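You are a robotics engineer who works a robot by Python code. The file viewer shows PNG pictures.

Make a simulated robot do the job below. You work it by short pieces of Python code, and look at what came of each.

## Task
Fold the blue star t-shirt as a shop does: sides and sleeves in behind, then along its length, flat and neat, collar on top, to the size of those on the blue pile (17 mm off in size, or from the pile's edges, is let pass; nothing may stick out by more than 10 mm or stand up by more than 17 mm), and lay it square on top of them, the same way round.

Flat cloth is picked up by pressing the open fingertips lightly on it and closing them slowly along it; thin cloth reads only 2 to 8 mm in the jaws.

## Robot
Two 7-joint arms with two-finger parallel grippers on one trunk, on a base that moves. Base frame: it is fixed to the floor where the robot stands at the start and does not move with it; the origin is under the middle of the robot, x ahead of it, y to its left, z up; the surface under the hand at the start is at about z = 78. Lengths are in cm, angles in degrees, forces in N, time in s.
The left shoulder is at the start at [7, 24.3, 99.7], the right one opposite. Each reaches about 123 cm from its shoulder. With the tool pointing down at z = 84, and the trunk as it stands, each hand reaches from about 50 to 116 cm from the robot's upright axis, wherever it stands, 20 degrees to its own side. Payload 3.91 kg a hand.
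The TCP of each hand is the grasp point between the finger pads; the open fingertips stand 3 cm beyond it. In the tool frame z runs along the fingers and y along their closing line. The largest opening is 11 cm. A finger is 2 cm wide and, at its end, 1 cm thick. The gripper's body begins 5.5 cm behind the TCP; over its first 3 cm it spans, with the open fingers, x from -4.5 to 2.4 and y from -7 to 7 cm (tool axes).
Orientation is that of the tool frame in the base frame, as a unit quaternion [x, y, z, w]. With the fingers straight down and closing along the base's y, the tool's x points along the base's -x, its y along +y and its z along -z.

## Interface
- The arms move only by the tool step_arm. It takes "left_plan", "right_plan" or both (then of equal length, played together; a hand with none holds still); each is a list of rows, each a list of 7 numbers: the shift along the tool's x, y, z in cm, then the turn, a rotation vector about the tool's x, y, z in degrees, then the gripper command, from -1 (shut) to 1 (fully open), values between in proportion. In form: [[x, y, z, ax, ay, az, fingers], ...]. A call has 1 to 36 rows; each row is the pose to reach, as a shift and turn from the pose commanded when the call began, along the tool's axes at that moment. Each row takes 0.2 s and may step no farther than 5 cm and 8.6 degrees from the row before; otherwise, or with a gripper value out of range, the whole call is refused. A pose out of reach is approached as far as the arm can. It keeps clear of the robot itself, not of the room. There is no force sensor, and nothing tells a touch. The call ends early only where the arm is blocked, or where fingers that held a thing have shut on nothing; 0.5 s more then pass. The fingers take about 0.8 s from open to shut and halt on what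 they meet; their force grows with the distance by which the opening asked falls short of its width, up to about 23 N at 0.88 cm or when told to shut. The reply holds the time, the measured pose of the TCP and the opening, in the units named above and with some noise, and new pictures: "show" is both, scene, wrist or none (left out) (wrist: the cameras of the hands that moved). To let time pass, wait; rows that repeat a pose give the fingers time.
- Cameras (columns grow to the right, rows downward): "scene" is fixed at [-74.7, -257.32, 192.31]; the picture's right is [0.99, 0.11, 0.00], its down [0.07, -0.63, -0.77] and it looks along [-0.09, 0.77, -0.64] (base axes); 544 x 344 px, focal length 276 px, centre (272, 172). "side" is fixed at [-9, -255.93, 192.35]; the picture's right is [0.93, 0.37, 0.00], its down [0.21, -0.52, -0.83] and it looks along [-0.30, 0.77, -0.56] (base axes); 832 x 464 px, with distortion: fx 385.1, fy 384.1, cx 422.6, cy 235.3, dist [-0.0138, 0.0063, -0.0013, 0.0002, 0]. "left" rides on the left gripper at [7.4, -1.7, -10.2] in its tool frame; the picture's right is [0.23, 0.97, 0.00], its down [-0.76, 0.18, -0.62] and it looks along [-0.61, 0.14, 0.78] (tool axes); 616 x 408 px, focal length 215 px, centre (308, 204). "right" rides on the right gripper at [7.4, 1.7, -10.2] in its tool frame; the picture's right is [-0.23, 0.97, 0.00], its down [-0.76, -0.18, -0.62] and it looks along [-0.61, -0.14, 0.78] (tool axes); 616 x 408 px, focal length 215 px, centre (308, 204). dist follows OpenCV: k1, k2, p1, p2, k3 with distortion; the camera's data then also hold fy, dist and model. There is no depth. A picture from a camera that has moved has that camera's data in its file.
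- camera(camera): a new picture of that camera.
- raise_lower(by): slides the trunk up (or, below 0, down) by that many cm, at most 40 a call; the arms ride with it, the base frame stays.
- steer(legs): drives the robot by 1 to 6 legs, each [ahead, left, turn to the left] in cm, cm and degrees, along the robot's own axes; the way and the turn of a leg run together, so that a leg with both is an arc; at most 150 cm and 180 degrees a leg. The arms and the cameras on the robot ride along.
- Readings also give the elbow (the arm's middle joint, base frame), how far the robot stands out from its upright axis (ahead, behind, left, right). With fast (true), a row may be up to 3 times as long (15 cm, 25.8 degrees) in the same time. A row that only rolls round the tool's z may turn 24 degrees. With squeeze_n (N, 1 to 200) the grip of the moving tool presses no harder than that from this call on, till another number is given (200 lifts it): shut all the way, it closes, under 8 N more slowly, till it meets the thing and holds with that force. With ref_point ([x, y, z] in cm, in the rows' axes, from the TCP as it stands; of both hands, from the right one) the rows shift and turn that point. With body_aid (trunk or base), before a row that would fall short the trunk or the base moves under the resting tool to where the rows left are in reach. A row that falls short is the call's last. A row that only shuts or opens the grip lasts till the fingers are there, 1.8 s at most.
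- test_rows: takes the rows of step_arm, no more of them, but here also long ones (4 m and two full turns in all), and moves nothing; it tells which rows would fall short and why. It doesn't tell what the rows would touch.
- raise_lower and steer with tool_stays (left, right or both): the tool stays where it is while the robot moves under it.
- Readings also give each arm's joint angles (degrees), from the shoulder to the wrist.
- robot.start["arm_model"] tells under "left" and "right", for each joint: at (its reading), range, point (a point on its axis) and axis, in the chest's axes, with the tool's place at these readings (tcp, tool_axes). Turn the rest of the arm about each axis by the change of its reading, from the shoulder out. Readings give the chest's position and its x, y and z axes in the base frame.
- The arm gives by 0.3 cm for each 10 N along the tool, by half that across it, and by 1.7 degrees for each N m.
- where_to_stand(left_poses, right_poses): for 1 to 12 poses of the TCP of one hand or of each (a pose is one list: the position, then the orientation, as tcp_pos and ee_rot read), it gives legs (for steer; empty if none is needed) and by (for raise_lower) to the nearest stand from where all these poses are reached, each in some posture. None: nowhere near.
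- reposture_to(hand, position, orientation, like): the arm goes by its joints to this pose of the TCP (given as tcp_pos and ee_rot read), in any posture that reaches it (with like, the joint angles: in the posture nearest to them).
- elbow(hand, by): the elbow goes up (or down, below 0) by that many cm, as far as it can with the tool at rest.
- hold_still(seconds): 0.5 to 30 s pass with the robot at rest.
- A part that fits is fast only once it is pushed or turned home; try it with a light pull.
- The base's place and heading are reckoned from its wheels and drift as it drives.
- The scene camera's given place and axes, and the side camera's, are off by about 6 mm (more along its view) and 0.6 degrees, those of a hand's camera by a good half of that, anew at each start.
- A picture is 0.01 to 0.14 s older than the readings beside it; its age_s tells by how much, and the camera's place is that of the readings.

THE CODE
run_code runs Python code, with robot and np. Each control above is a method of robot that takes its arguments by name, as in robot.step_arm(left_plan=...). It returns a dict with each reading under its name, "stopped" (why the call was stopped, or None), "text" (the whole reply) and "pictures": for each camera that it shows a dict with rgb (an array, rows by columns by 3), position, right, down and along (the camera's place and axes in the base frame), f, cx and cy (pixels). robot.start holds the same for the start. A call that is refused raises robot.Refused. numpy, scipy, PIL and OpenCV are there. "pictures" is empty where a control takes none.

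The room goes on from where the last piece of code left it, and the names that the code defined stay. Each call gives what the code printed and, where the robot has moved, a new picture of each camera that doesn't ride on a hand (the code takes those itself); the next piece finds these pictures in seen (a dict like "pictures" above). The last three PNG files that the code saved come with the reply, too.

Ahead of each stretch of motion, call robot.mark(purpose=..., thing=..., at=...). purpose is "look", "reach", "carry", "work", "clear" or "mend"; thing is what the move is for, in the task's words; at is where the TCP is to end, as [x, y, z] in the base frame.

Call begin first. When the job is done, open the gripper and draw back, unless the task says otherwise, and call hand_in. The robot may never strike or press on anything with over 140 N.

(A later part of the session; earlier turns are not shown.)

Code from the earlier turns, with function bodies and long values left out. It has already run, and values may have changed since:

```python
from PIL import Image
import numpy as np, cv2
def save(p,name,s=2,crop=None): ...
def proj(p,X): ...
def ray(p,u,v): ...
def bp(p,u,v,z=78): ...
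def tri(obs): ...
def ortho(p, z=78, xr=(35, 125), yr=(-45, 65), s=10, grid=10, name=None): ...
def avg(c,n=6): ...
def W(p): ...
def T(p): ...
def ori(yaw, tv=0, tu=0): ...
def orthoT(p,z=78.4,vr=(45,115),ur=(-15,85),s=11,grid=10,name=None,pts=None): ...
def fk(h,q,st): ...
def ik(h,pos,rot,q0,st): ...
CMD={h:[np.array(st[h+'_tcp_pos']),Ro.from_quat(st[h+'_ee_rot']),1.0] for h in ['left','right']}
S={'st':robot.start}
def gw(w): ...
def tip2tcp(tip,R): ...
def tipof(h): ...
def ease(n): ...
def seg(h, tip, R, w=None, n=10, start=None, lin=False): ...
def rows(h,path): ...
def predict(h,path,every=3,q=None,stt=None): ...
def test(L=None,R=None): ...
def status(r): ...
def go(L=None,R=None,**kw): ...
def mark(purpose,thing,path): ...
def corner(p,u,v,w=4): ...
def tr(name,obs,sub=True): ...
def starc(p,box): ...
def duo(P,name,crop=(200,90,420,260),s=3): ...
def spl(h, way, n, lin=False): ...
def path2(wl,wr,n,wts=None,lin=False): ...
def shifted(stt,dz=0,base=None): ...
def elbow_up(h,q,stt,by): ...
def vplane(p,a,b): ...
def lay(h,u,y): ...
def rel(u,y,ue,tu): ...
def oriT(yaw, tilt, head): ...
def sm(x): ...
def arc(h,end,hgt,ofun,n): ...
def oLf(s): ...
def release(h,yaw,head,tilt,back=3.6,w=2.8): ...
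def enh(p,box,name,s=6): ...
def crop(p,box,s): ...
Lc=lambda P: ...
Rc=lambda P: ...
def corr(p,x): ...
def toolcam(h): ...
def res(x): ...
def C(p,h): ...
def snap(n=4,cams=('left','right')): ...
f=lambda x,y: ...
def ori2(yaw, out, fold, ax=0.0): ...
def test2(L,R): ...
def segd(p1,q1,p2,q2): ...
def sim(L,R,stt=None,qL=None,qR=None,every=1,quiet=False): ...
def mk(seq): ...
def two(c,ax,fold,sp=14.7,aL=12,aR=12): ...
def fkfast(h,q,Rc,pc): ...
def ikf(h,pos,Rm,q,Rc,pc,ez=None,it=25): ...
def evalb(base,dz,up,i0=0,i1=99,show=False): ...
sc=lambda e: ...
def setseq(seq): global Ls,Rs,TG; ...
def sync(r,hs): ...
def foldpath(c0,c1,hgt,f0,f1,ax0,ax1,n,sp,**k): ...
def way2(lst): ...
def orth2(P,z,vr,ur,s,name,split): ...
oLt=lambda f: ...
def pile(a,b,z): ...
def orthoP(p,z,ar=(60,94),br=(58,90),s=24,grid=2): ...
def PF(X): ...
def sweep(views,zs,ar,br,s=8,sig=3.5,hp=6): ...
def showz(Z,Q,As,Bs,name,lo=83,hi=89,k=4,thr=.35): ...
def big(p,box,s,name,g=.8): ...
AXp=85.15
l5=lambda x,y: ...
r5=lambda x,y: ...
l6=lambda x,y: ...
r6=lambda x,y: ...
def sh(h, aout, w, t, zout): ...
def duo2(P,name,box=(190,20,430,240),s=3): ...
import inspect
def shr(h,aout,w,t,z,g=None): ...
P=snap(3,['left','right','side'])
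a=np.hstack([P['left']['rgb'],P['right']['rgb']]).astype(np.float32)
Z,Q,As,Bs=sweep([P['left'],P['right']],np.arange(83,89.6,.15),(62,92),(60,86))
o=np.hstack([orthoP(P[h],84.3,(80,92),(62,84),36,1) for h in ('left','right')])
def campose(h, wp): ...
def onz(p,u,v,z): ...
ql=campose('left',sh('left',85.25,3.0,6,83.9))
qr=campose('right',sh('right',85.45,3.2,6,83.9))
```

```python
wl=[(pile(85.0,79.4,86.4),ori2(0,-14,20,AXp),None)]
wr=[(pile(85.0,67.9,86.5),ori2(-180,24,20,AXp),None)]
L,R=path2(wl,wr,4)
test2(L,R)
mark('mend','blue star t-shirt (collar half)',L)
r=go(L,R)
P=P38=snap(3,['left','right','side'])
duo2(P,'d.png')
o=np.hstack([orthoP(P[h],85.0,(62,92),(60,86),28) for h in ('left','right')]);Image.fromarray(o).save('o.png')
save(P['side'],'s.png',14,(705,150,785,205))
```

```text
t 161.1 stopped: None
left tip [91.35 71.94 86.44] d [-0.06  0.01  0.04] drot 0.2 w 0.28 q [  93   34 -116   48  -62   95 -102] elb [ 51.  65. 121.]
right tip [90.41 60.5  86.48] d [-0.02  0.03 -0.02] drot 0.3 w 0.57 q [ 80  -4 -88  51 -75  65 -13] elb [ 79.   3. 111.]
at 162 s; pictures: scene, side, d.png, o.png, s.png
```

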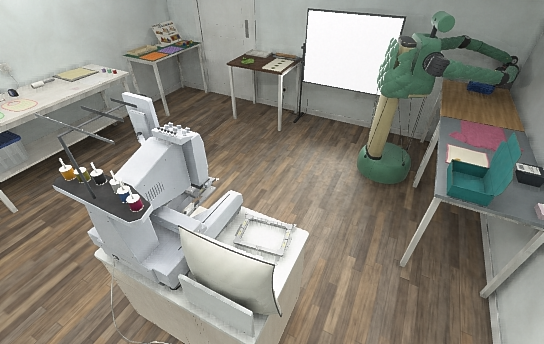

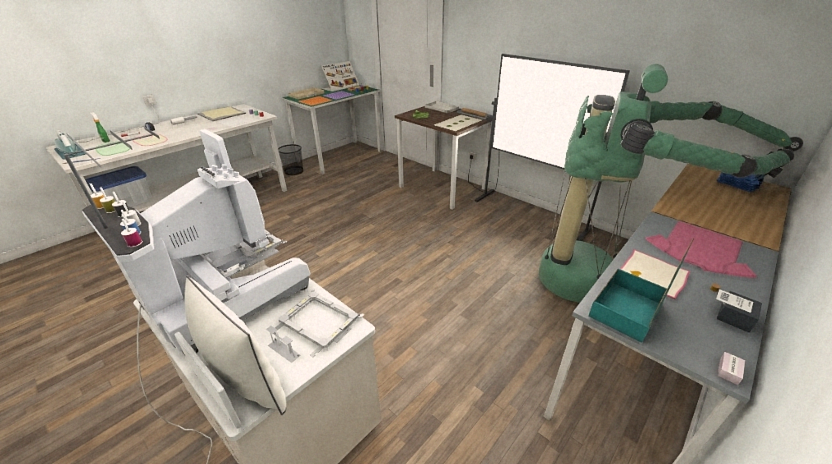

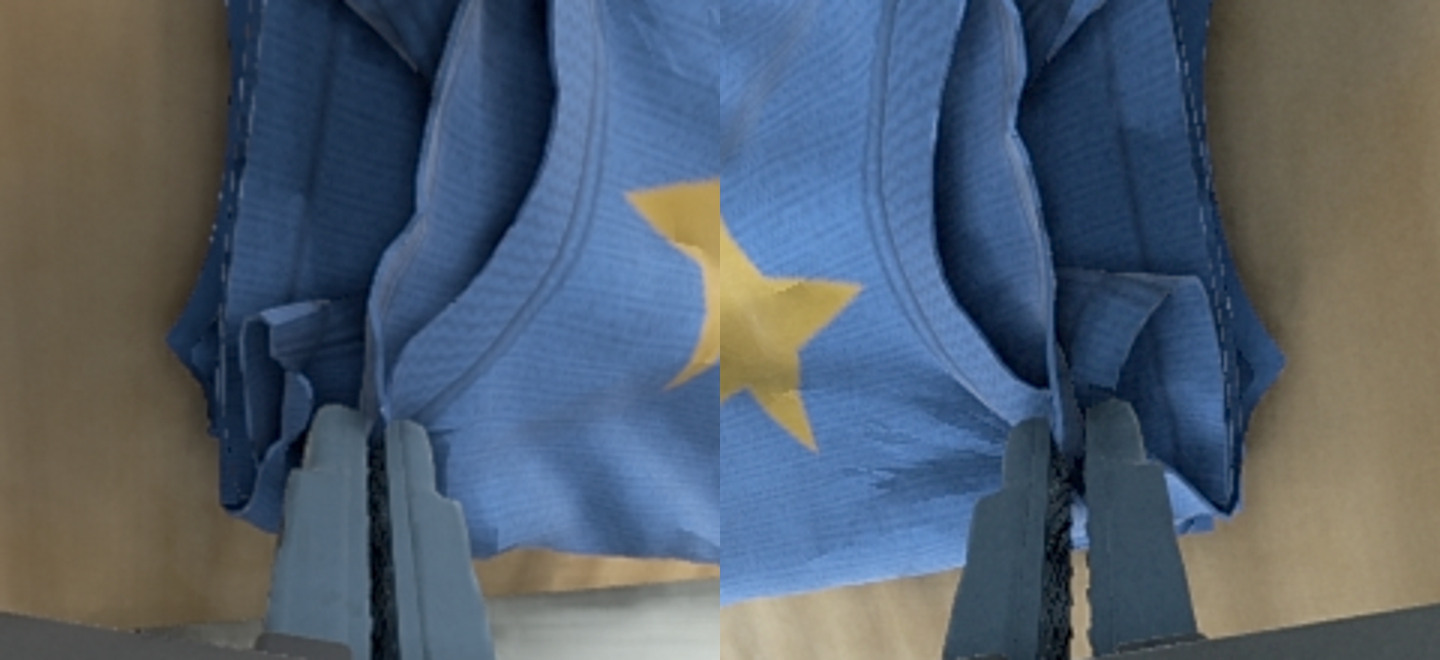

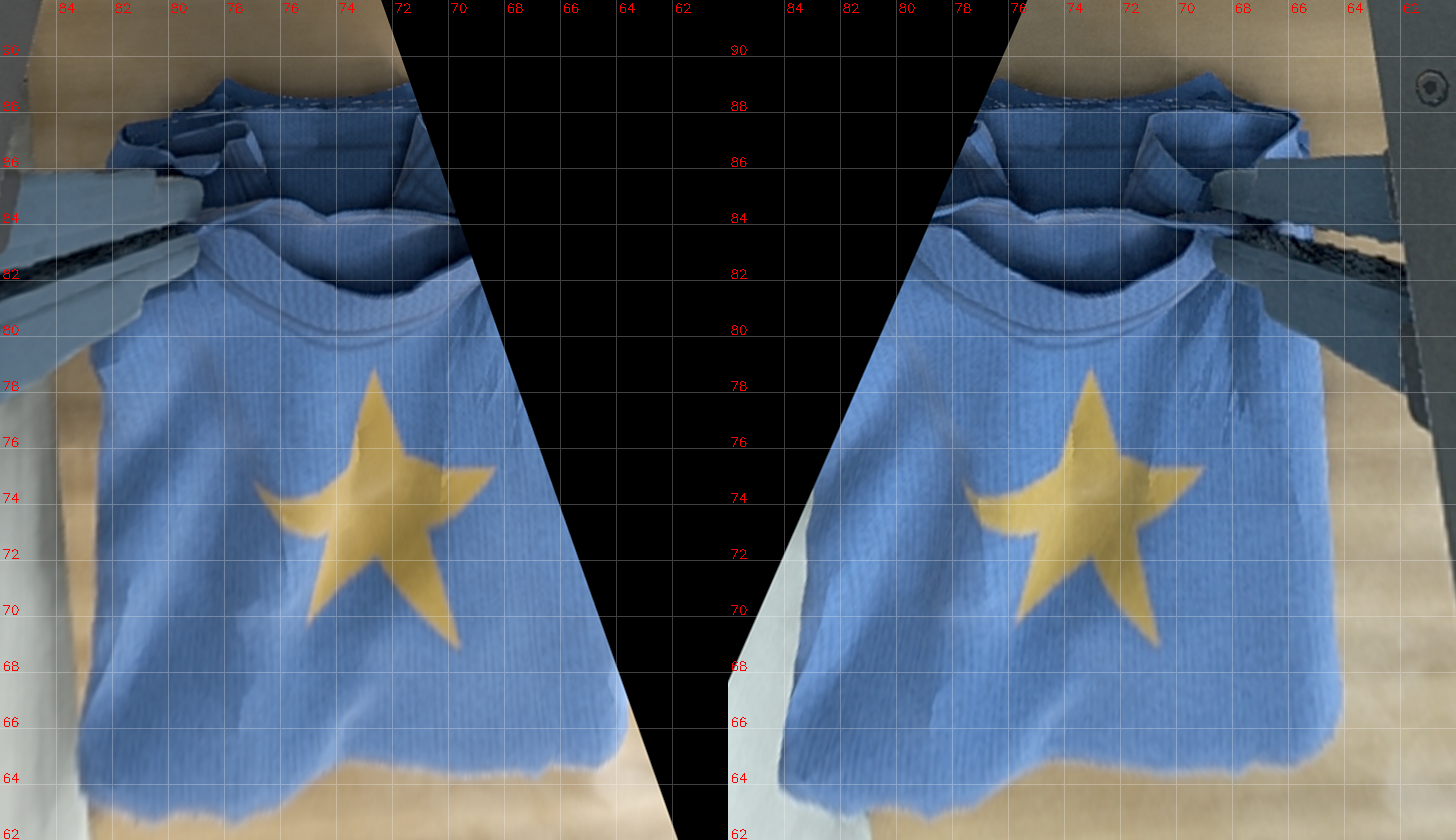

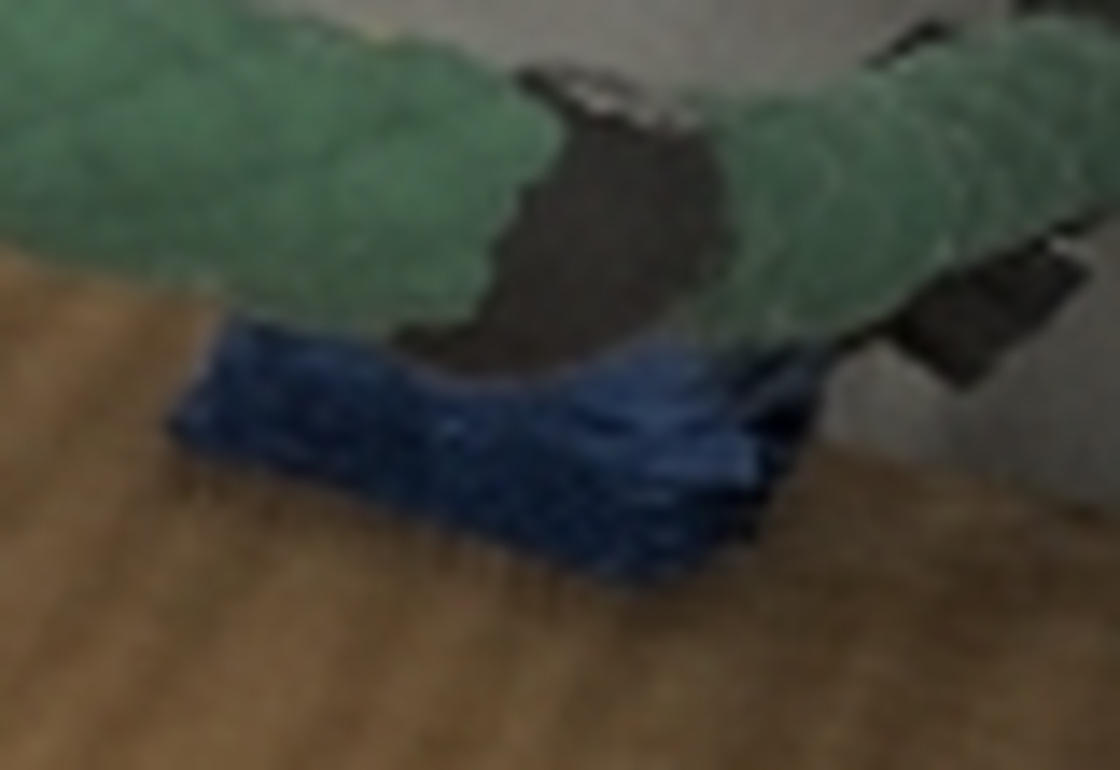

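```python
ks=[k for k in ['P%d'%i for i in range(39)] if 'side' in globals()[k]];print(ks)
Sd=avg('side',12)
ims=[]
for nm,p in [(k,globals()[k]['side']) for k in ks[-4:-1]]+[('now',Sd)]:
    c=crop(p,(712,162,772,198),14).astype(np.float32);c=(255*np.clip(c/160,0,1)**.7).astype(np.uint8).copy()
    for x in range(0,c.shape[1],56): cv2.line(c,(x,0),(x,c.shape[0]),(255,255,0),1)
    cv2.putText(c,nm,(10,30),0,1,(255,0,0),2);ims.append(c)
Image.fromarray(np.vstack([np.hstack(ims[:2]),np.hstack(ims[2:])])).save('s.png')
for h in ('left','right'): print(h,PF(T(P[h]['position'])).round(1))
Z,Q,As,Bs=sweep([P['left'],P['right']],np.arange(82,89.6,.15),(62,92),(60,86))
showz(Z,Q,As,Bs,'z.png')
```

```text
['P0', 'P1', 'P5', 'P6', 'P7', 'P10', 'P11', 'P14', 'P15', 'P23', 'P24', 'P27', 'P31', 'P32', 'P34', 'P35', 'P38']
left [91.5 75.6 99.2]
right [91.5 69.2 99.8]
at 166 s; pictures: s.png, z.png
```

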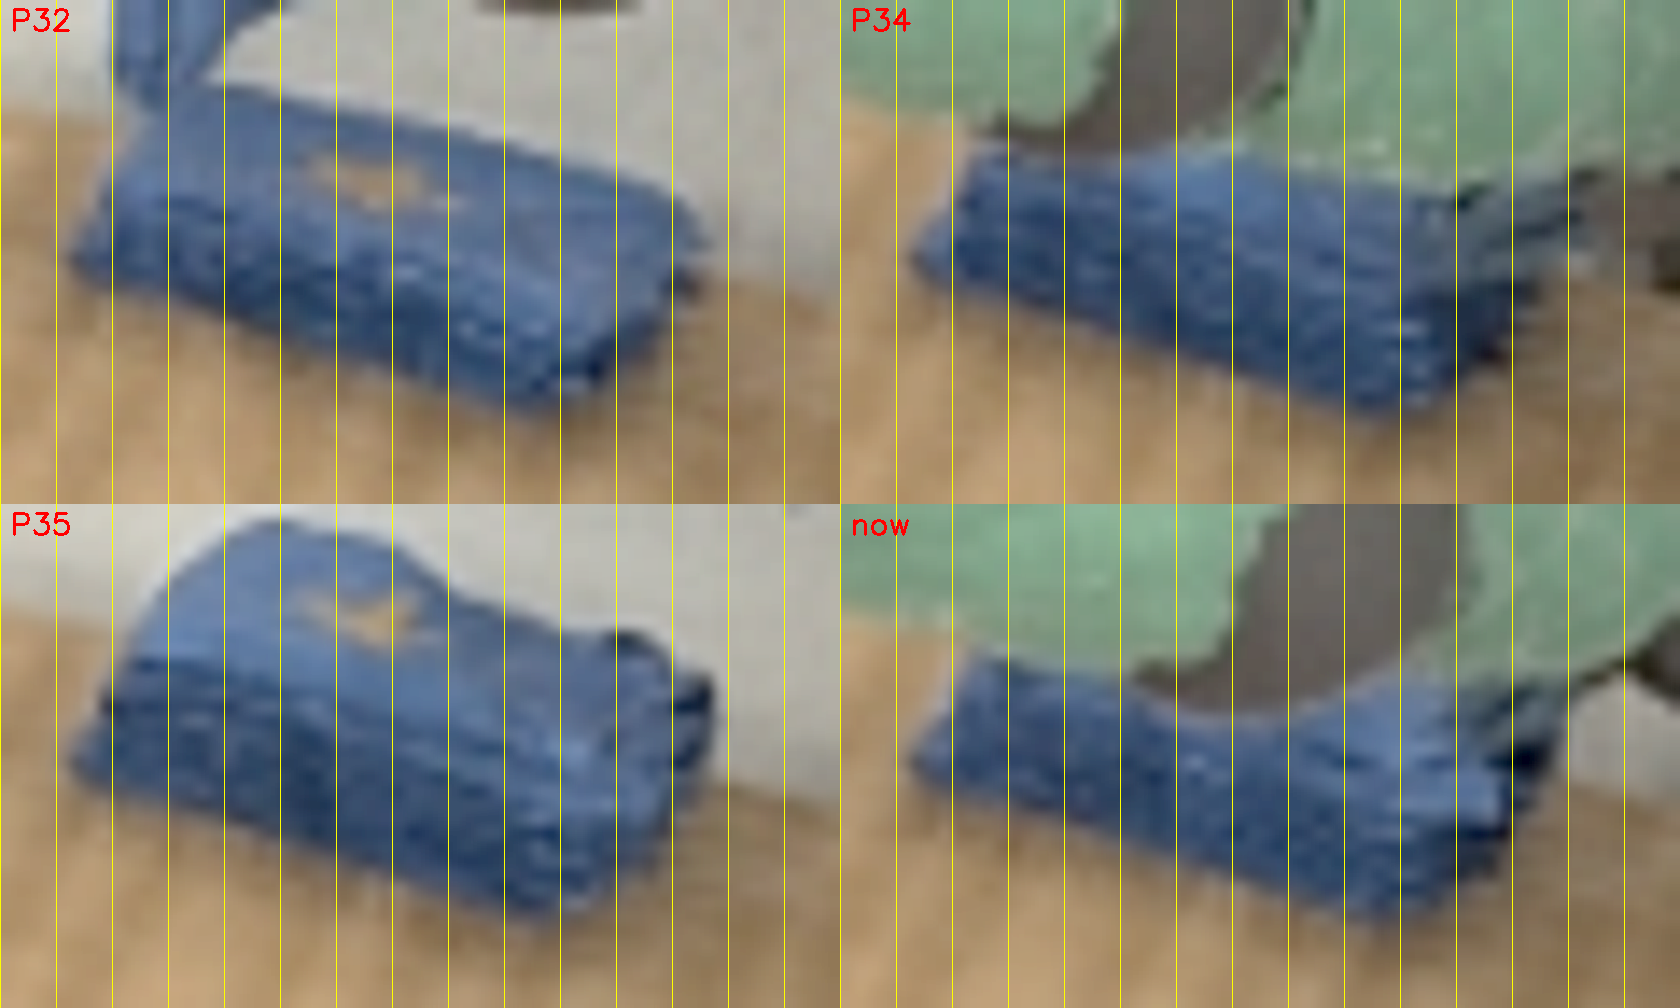

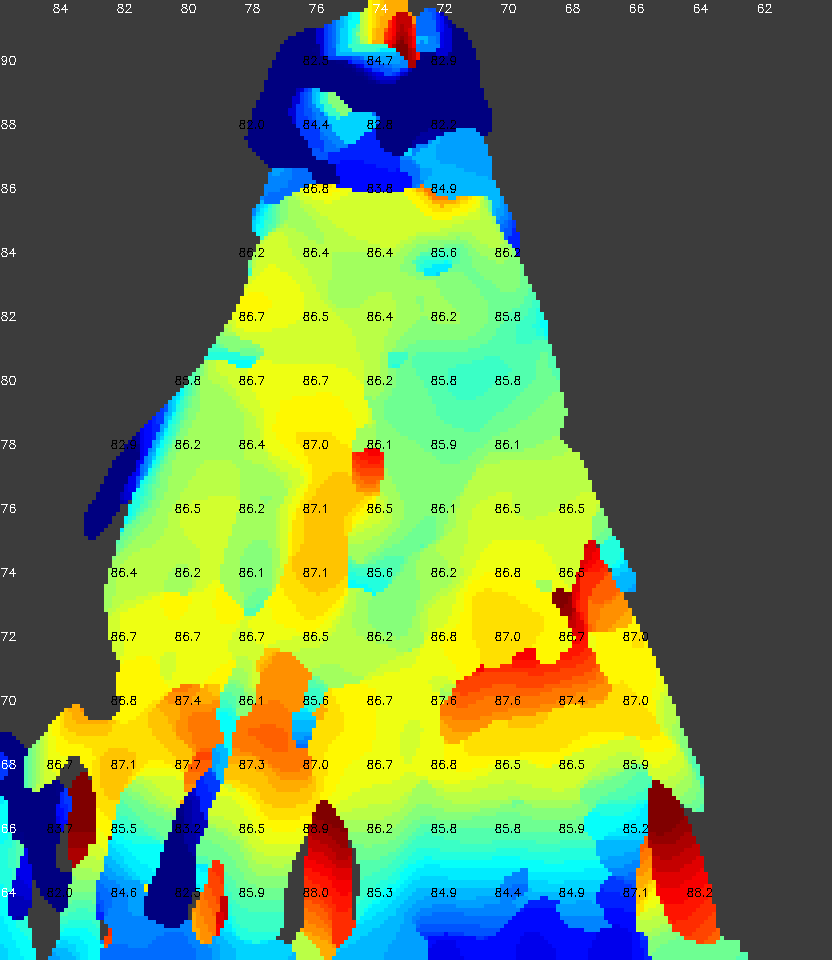

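```python
def hp(h,a,b,z,t,w=None):
    return (pile(a,b,z),ori2(0,-14,t,AXp) if h=='left' else ori2(-180,24,t,AXp),w)
wl=[hp('left',86.0,79.4,86.4,26),hp('left',86.3,79.4,85.5,33)]
wr=[hp('right',85.3,67.9,86.4,26),hp('right',85.4,67.9,85.6,33)]
L,R=path2(wl,wr,6)
# also test the later slide-out
L2=L+[(pile(90,79.4,86.5),L[-1][1],gw(2.5))];R2=R+[(pile(89.3,67.9,86.5),R[-1][1],gw(2.5))]
test2(L2,R2)
```

```text
at 168 s; pictures: scene, side
```

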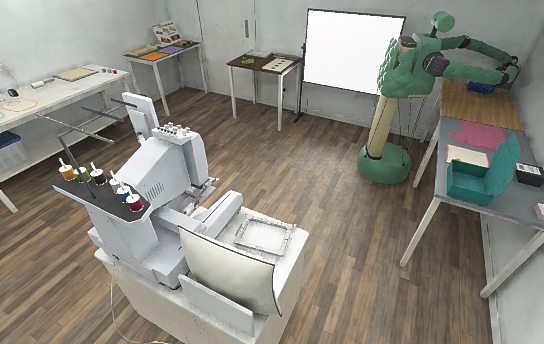

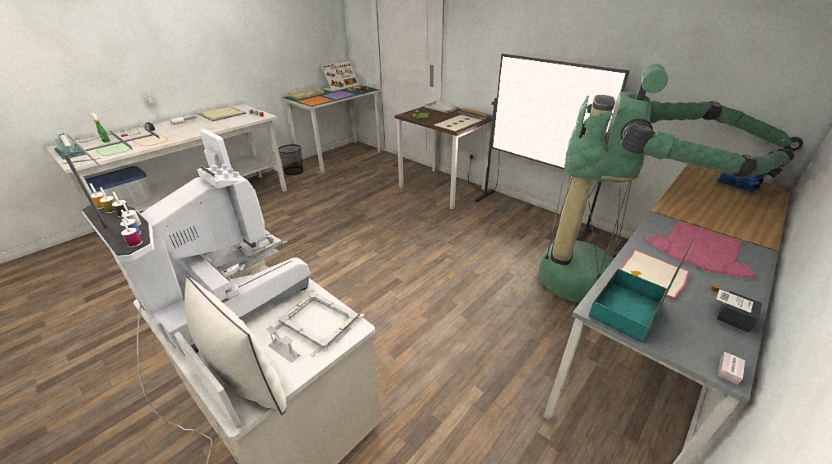

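```python
print(test2(L2,R2))
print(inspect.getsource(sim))
sim(L2,R2,1)
```

```text
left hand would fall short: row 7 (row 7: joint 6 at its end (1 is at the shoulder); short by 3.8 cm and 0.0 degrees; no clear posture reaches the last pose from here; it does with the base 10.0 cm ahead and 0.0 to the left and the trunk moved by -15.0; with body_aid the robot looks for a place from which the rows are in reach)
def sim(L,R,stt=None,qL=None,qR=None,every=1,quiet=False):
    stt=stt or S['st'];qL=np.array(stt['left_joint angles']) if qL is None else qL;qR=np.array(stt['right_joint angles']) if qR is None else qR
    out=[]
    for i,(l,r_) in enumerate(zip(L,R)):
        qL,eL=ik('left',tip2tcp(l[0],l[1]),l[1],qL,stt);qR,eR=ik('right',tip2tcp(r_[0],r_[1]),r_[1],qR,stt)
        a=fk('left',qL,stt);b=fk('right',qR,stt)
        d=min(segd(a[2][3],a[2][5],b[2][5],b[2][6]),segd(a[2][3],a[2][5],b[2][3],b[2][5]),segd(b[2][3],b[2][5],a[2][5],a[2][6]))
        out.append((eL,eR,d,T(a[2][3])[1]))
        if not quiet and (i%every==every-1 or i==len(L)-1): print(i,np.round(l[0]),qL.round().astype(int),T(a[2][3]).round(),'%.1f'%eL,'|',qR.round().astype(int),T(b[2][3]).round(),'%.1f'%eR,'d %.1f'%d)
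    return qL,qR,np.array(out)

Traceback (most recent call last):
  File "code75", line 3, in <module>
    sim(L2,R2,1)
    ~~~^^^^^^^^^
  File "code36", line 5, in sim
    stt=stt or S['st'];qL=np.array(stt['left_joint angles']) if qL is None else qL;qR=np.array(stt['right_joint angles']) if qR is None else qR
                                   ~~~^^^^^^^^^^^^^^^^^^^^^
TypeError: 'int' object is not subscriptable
at 170 s; pictures: scene, side
```

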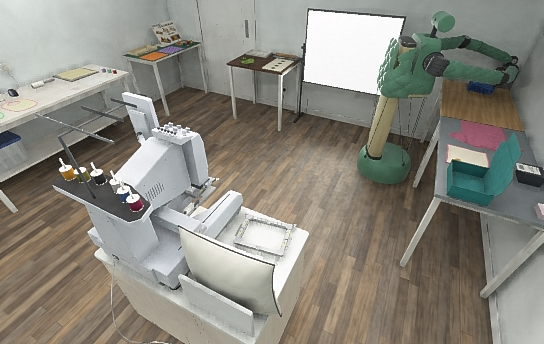

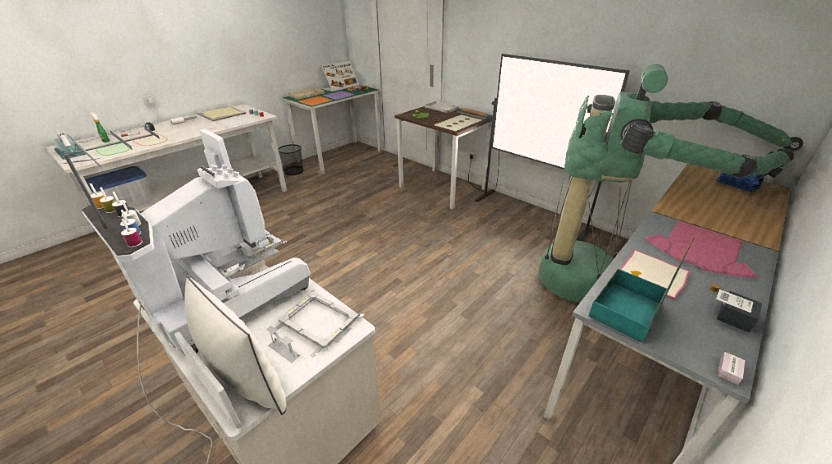

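```python
st=S['st']
for t,aL,aR,z in [(20,86.3,85.4,85.5),(20,90,89.3,86.5),(24,86.3,85.4,85.5),(24,90,89.3,86.5),(16,90,89.3,87.5)]:
    l=hp('left',aL,79.4,z,t);r_=hp('right',aR,67.9,z,t)
    qL,eL=ik('left',tip2tcp(l[0],l[1]),l[1],np.array(st['left_joint angles']),st);qR,eR=ik('right',tip2tcp(r_[0],r_[1]),r_[1],np.array(st['right_joint angles']),st)
    a=fk('left',qL,st);b=fk('right',qR,st)
    print(t,aL,qL.round(),'%.1f'%eL,T(a[2][5]).round(1),T(a[2][6]).round(1),'|',qR.round(),'%.1f'%eR,T(b[2][5]).round(1))
print([j['range'] for j in robot.start['arm_model']['left']['joints']] if 'joints' in robot.start['arm_model']['left'] else robot.start['arm_model']['left'])
```

```text
20 86.3 [  90.   30. -116.   41.  -62.   96. -104.] 0.0 [100.4  76.5 105.6] [ 98.5  75.3 100.5] | [ 79.  -5. -88.  48. -74.  66. -15.] 0.0 [ 96.9  50.9 104.4]
20 90 [  88.   22. -116.   27.  -61.  100. -110.] 0.0 [104.1  76.2 106.6] [102.2  75.  101.6] | [ 80.  -7. -87.  40. -73.  68. -21.] 0.0 [100.8  50.6 105.4]
24 86.3 [  89.   27. -117.   36.  -62.  101. -106.] 0.0 [101.8  76.4 105. ] [ 99.5  75.2 100.1] | [ 78.  -6. -86.  45. -72.  68. -17.] 0.0 [ 98.2  50.8 103.9]
24 90 [  86.   17. -117.   16.  -62.  106. -114.] 0.1 [105.4  76.  106. ] [103.1  74.9 101.2] | [ 79.  -9. -85.  36. -71.  71. -23.] 0.0 [102.1  50.5 104.9]
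16 90 [  90.   26. -115.   34.  -61.   96. -107.] 0.0 [102.7  76.3 108. ] [101.1  75.1 102.9] | [ 81.  -6. -88.  44. -75.  66. -18.] 0.0 [ 99.5  50.7 106.8]
{'at': [114.38, 44.1, -89.53, 116.09, -66.83, 97.61, -106.36], 'range': [[-66.0, 170.0], [-23.0, 147.0], [-147.0, 147.0], [2.0, 144.0], [-164.0, 164.0], [-115.0, 115.0], [-172.0, 172.0]], 'point': [[6.16, 15.7, 0.11], [6.16, 24.37, 0.1], [16.73, 35.66, 4.98], [43.72, 59.36, 17.5], [51.35, 45.32, 21.2], [60.76, 13.04, 25.88], [60.85, 13.04, 20.38]], 'axis': [[0.0, -1.0, 0.0012], [-0.4205, 0.0011, 0.9073], [-0.6515, -0.6963, -0.3012], [0.4257, -0.007, -0.9048], [-0.2774, 0.9508, -0.1378], [0.9593, 0.2819, 0.0144], [-0.0154, 0.0012, 0.9999]], 'slides': [False, False, False, False, False, False, False], 'tcp': [61.06, 13.02, 6.88], 'tool_axes': [[-0.9999, -0.0003, -0.0154], [-0.0003, 1.0, -0.0012], [0.0154, -0.0012, -0.9999]]}
at 170 s; pictures: none, as the robot has not moved
```

```python
wl=[hp('left',86.0,79.4,86.3,20),hp('left',86.3,79.4,85.25,20)]
wr=[hp('right',85.3,67.9,86.4,20),hp('right',85.45,67.9,85.35,20)]
L,R=path2(wl,wr,6)
print(test2(L,R))
mark('mend','blue star t-shirt (collar half)',L)
r=go(L,R)
P=P39=snap(3,['left','right','side'])
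duo2(P,'d.png')
o=np.hstack([orthoP(P[h],85.5,(62,92),(60,86),28) for h in ('left','right')]);Image.fromarray(o).save('o.png')
Z,Q,As,Bs=sweep([P['left'],P['right']],np.arange(82,89.6,.15),(62,92),(60,86))
showz(Z,Q,As,Bs,'z.png')
```

```text
every row is in reach
t 173.9 stopped: None
left tip [92.7  71.82 85.35] d [-0.01 -0.    0.1 ] drot 0.2 w 0.28 q [  91   31 -116   44  -62   96 -103] elb [ 52.  64. 120.]
right tip [90.88 60.49 85.25] d [-0.01  0.06 -0.1 ] drot 0.3 w 0.57 q [ 79  -5 -89  50 -75  65 -14] elb [ 78.   4. 111.]
at 175 s; pictures: scene, side, d.png, o.png, z.png
```

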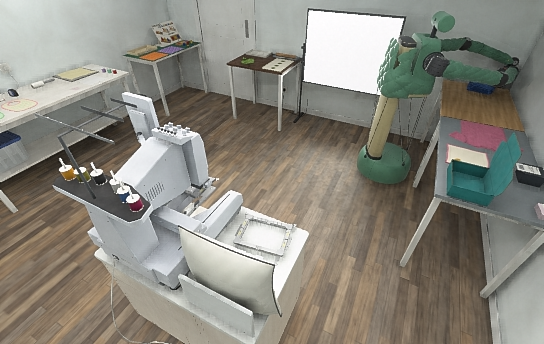

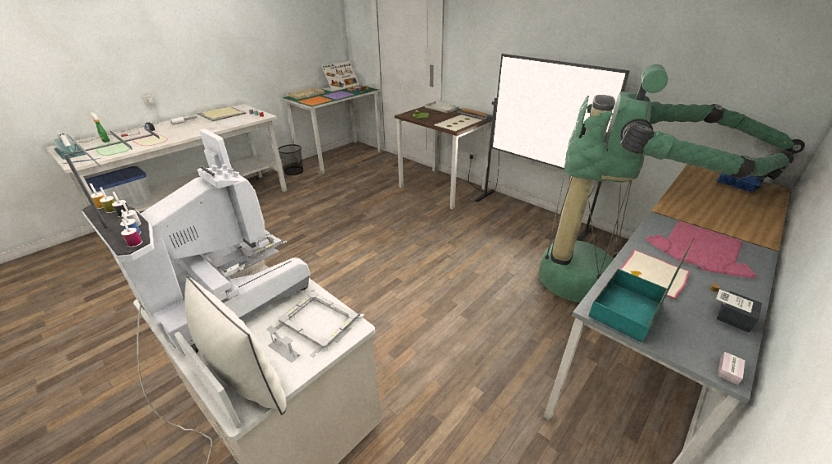

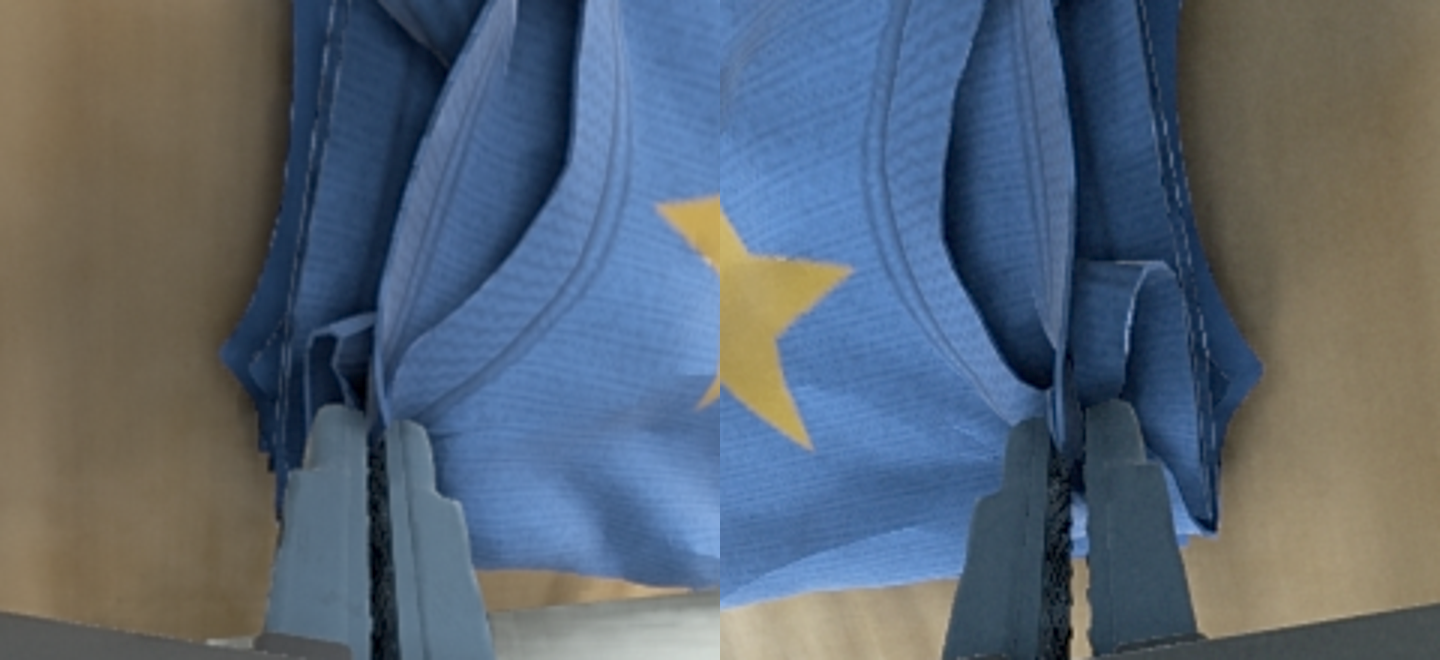

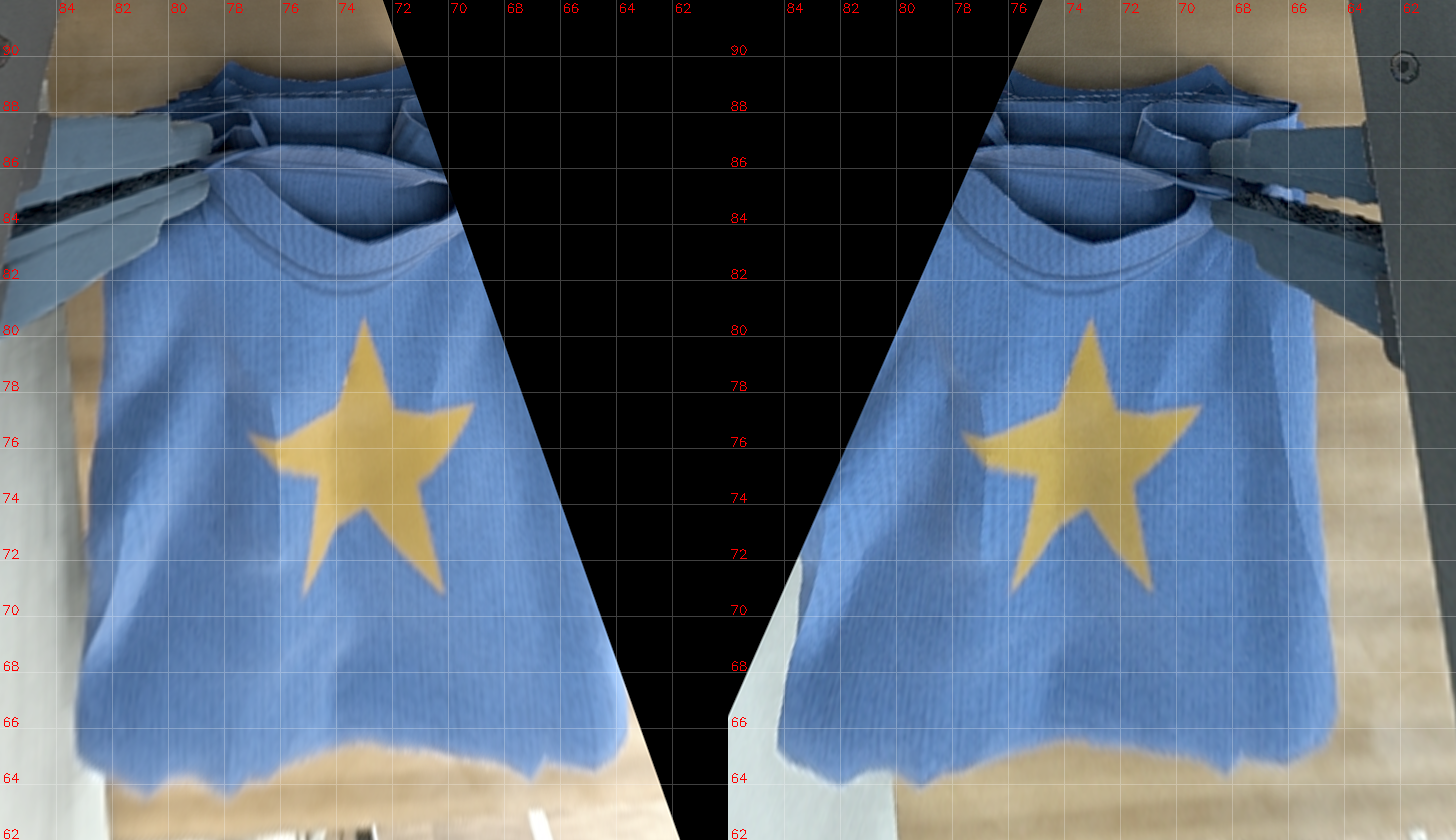

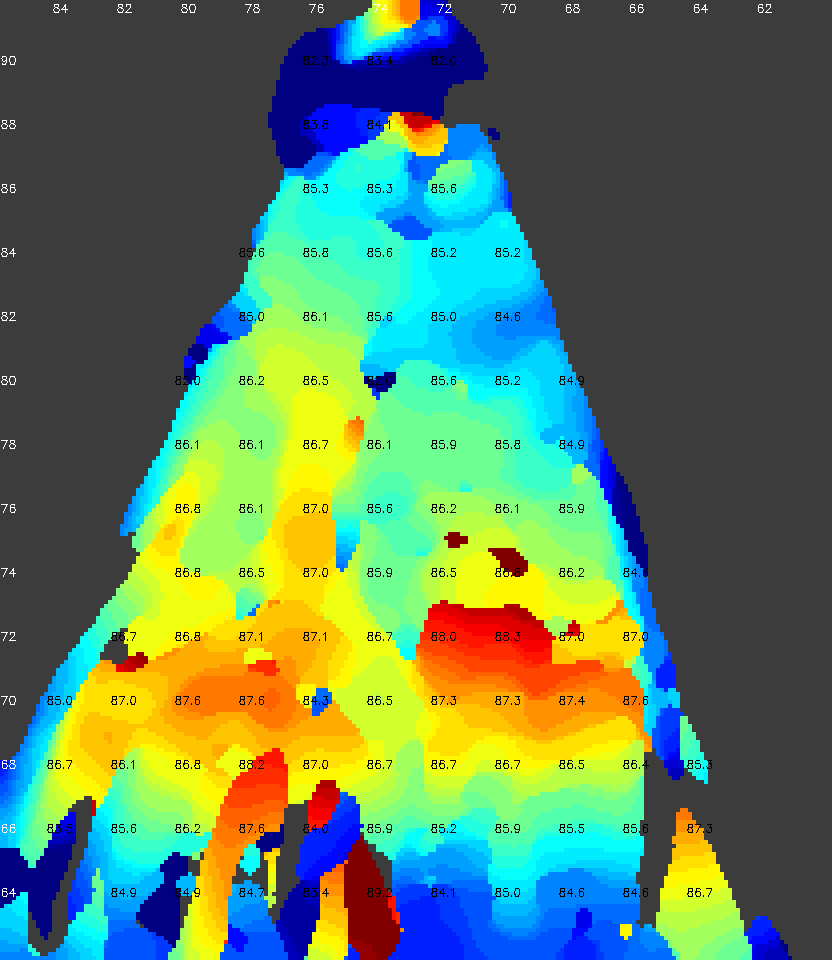

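```python
def si(h,ain,w,t,zin,b=None):
    # inner finger's pad at a=ain, its lowest corner at zin
    b0,al=(79.4,14) if h=='left' else (67.9,24)
    tr_=np.radians(t);zc=zin+0.8*np.sin(np.radians(al))-w/2*np.sin(tr_)
    return (pile(ain+w/2*np.cos(tr_),b0 if b is None else b,zc),ori2(0,-al,t,AXp) if h=='left' else ori2(-180,al,t,AXp),gw(w))
st_=[(0.9,18,84.85),(1.5,15,84.8),(2.2,12,84.8),(2.9,10,84.8),(3.4,8,84.8)]
L=[si('left',86.15,w,t,z) for w,t,z in st_];R=[si('right',85.2,w+.2,t,z) for w,t,z in st_]
print(test2(L,R))
mark('clear','blue star t-shirt',L)
r=go(L,R)
P=P40=snap(3,['left','right','side'])
duo2(P,'d.png')
o=np.hstack([orthoP(P[h],85.0,(62,92),(60,86),28) for h in ('left','right')]);Image.fromarray(o).save('o.png')
```

```text
every row is in reach
t 176.7 stopped: None
left tip [94.15 71.73 84.83] d [-0.08  0.04  0.08] drot 0.2 w 3.38 q [  92   36 -113   52  -63   84 -103] elb [ 49.  67. 120.]
right tip [92.4  60.33 84.84] d [-0.01  0.03 -0.03] drot 0.3 w 3.55 q [ 82  -4 -94  54 -83  60  -9] elb [ 79.   3. 113.]
at 177 s; pictures: scene, side, d.png, o.png
```

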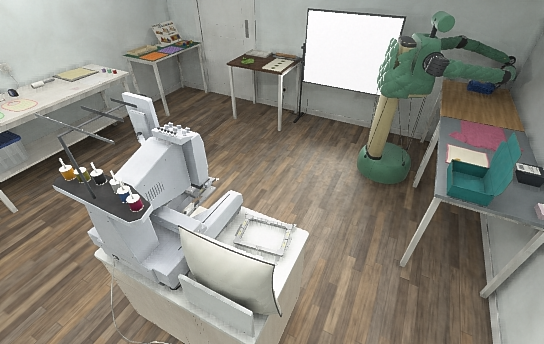

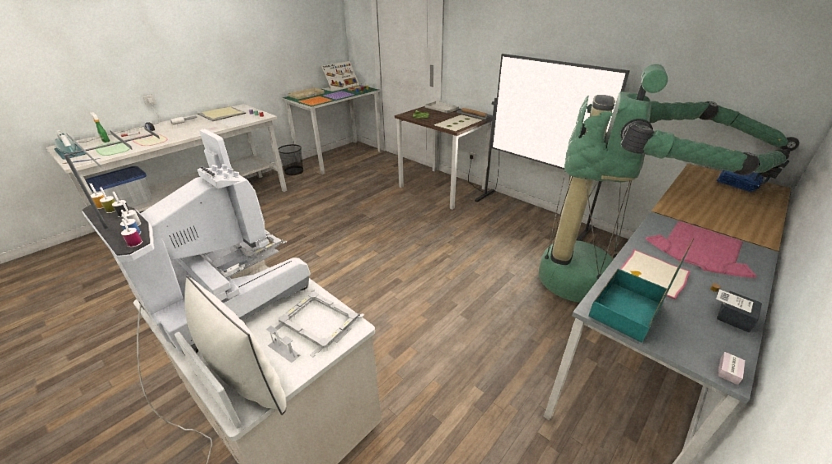

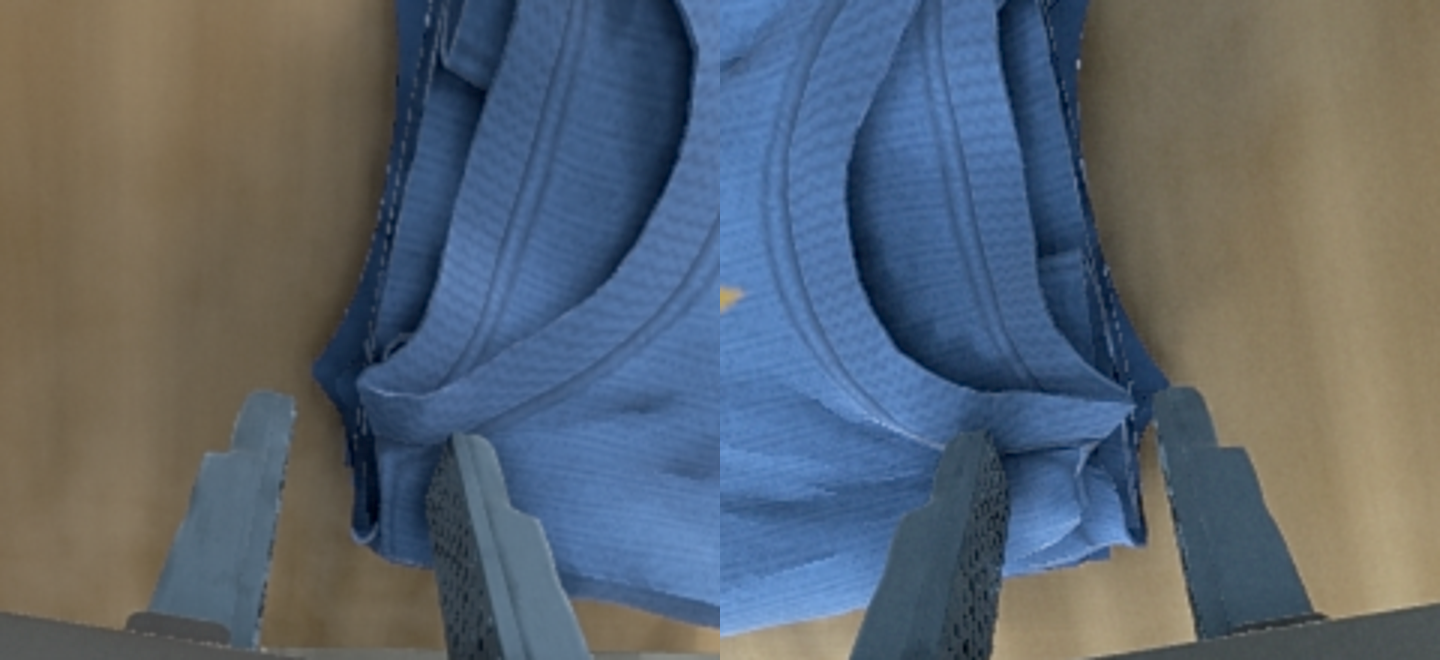

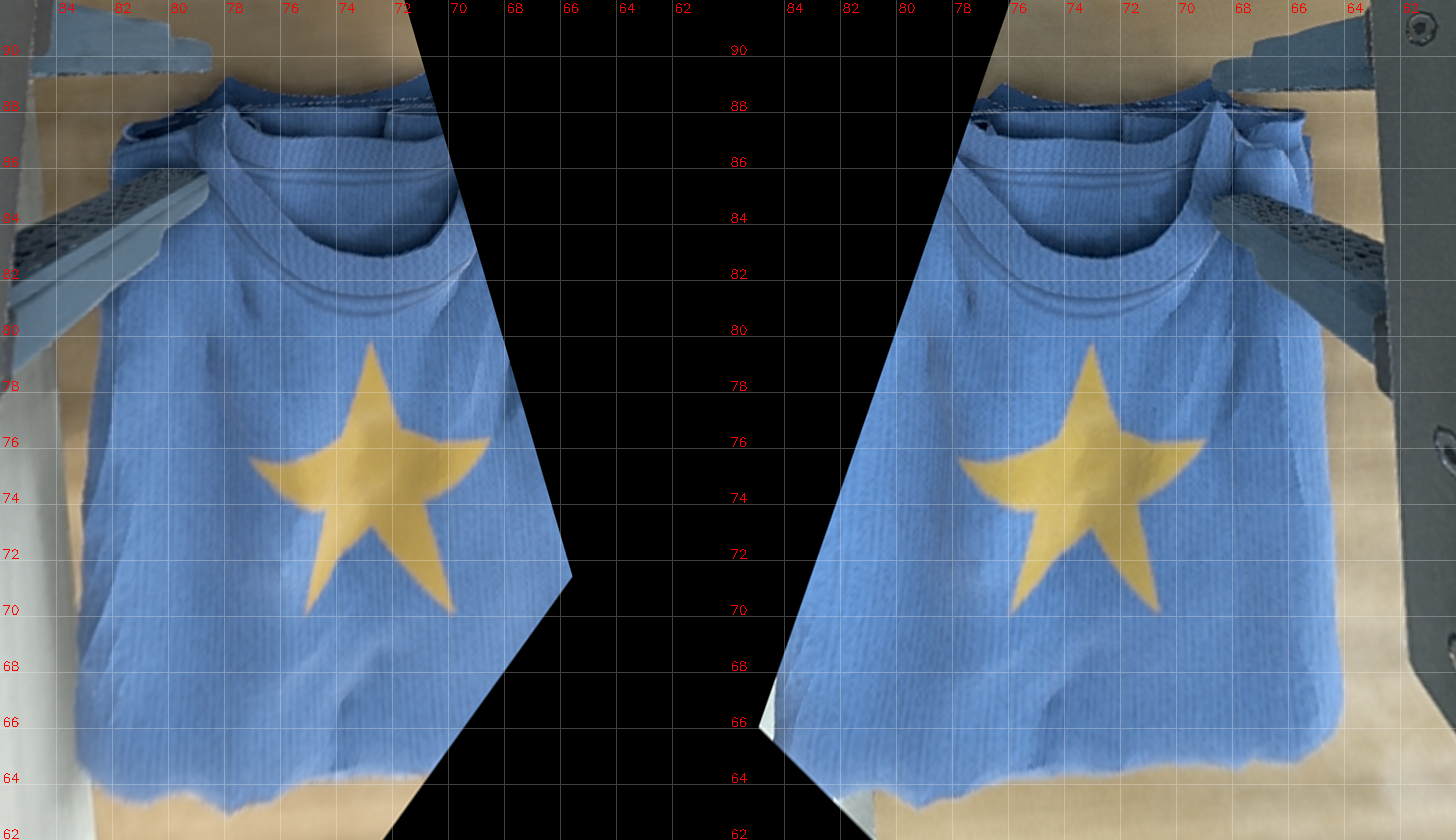

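```python
l0=si('left',86.3,3.4,8,88.5);r0=si('right',85.35,3.6,8,88.5)
wl,wr=way2([(pile(81,71.5,99),86,3,8,dict(sp=16,aL=6,aR=17))])
wl=[(l0[0],l0[1],3.4)]+wl;wr=[(r0[0],r0[1],3.6)]+wr
L,R=path2(wl,wr,9)
print(test2(L,R));sim(L,R,every=3)
mark('clear','blue star t-shirt',L)
r=go(L,R)
P=P41=snap(4,['left','right','side'])
for h in ('left','right'): print(h,PF(T(P[h]['position'])).round(1))
o=np.hstack([orthoP(P[h],85.5,(62,92),(60,86),28) for h in ('left','right')]);Image.fromarray(o).save('o.png')
Z,Q,As,Bs=sweep([P['left'],P['right']],np.arange(82,89.6,.15),(62,92),(60,86))
showz(Z,Q,As,Bs,'z.png')
save(P['side'],'s.png',14,(705,150,785,205))
```

```text
every row is in reach
2 [94. 72. 90.] [  94   36 -113   51  -63   86 -102] [ 50.  67. 122.] 0.0 | [ 84  -4 -93  54 -82  62 -10] [ 80.   4. 115.] 0.0 d 23.2
5 [92. 72. 95.] [ 100   42 -114   63  -67   84  -96] [ 45.  71. 126.] 0.0 | [ 89  -2 -94  61 -83  67  -4] [ 81.   2. 119.] 0.0 d 22.9
8 [87. 72. 99.] [ 105   48 -115   73  -71   83  -92] [ 39.  73. 129.] 0.0 | [ 93   0 -95  70 -83  69   2] [ 82.   0. 123.] 0.0 d 23.9
t 179.6 stopped: None
left tip [87.18 72.41 99.2 ] d [-0.13  0.04  0.2 ] drot 0.3 w 7.95 q [ 107   48 -116   74  -70   83  -92] elb [ 38.  73. 130.]
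right tip [86.08 56.46 99.07] d [-0.12  0.04  0.07] drot 0.3 w 8.05 q [ 94   0 -95  71 -83  69   3] elb [ 81.  -1. 124.]
left [ 83.3  73.8 112.7]
right [ 83.3  66.6 113.5]
at 180 s; pictures: scene, side, o.png, z.png, s.png
```

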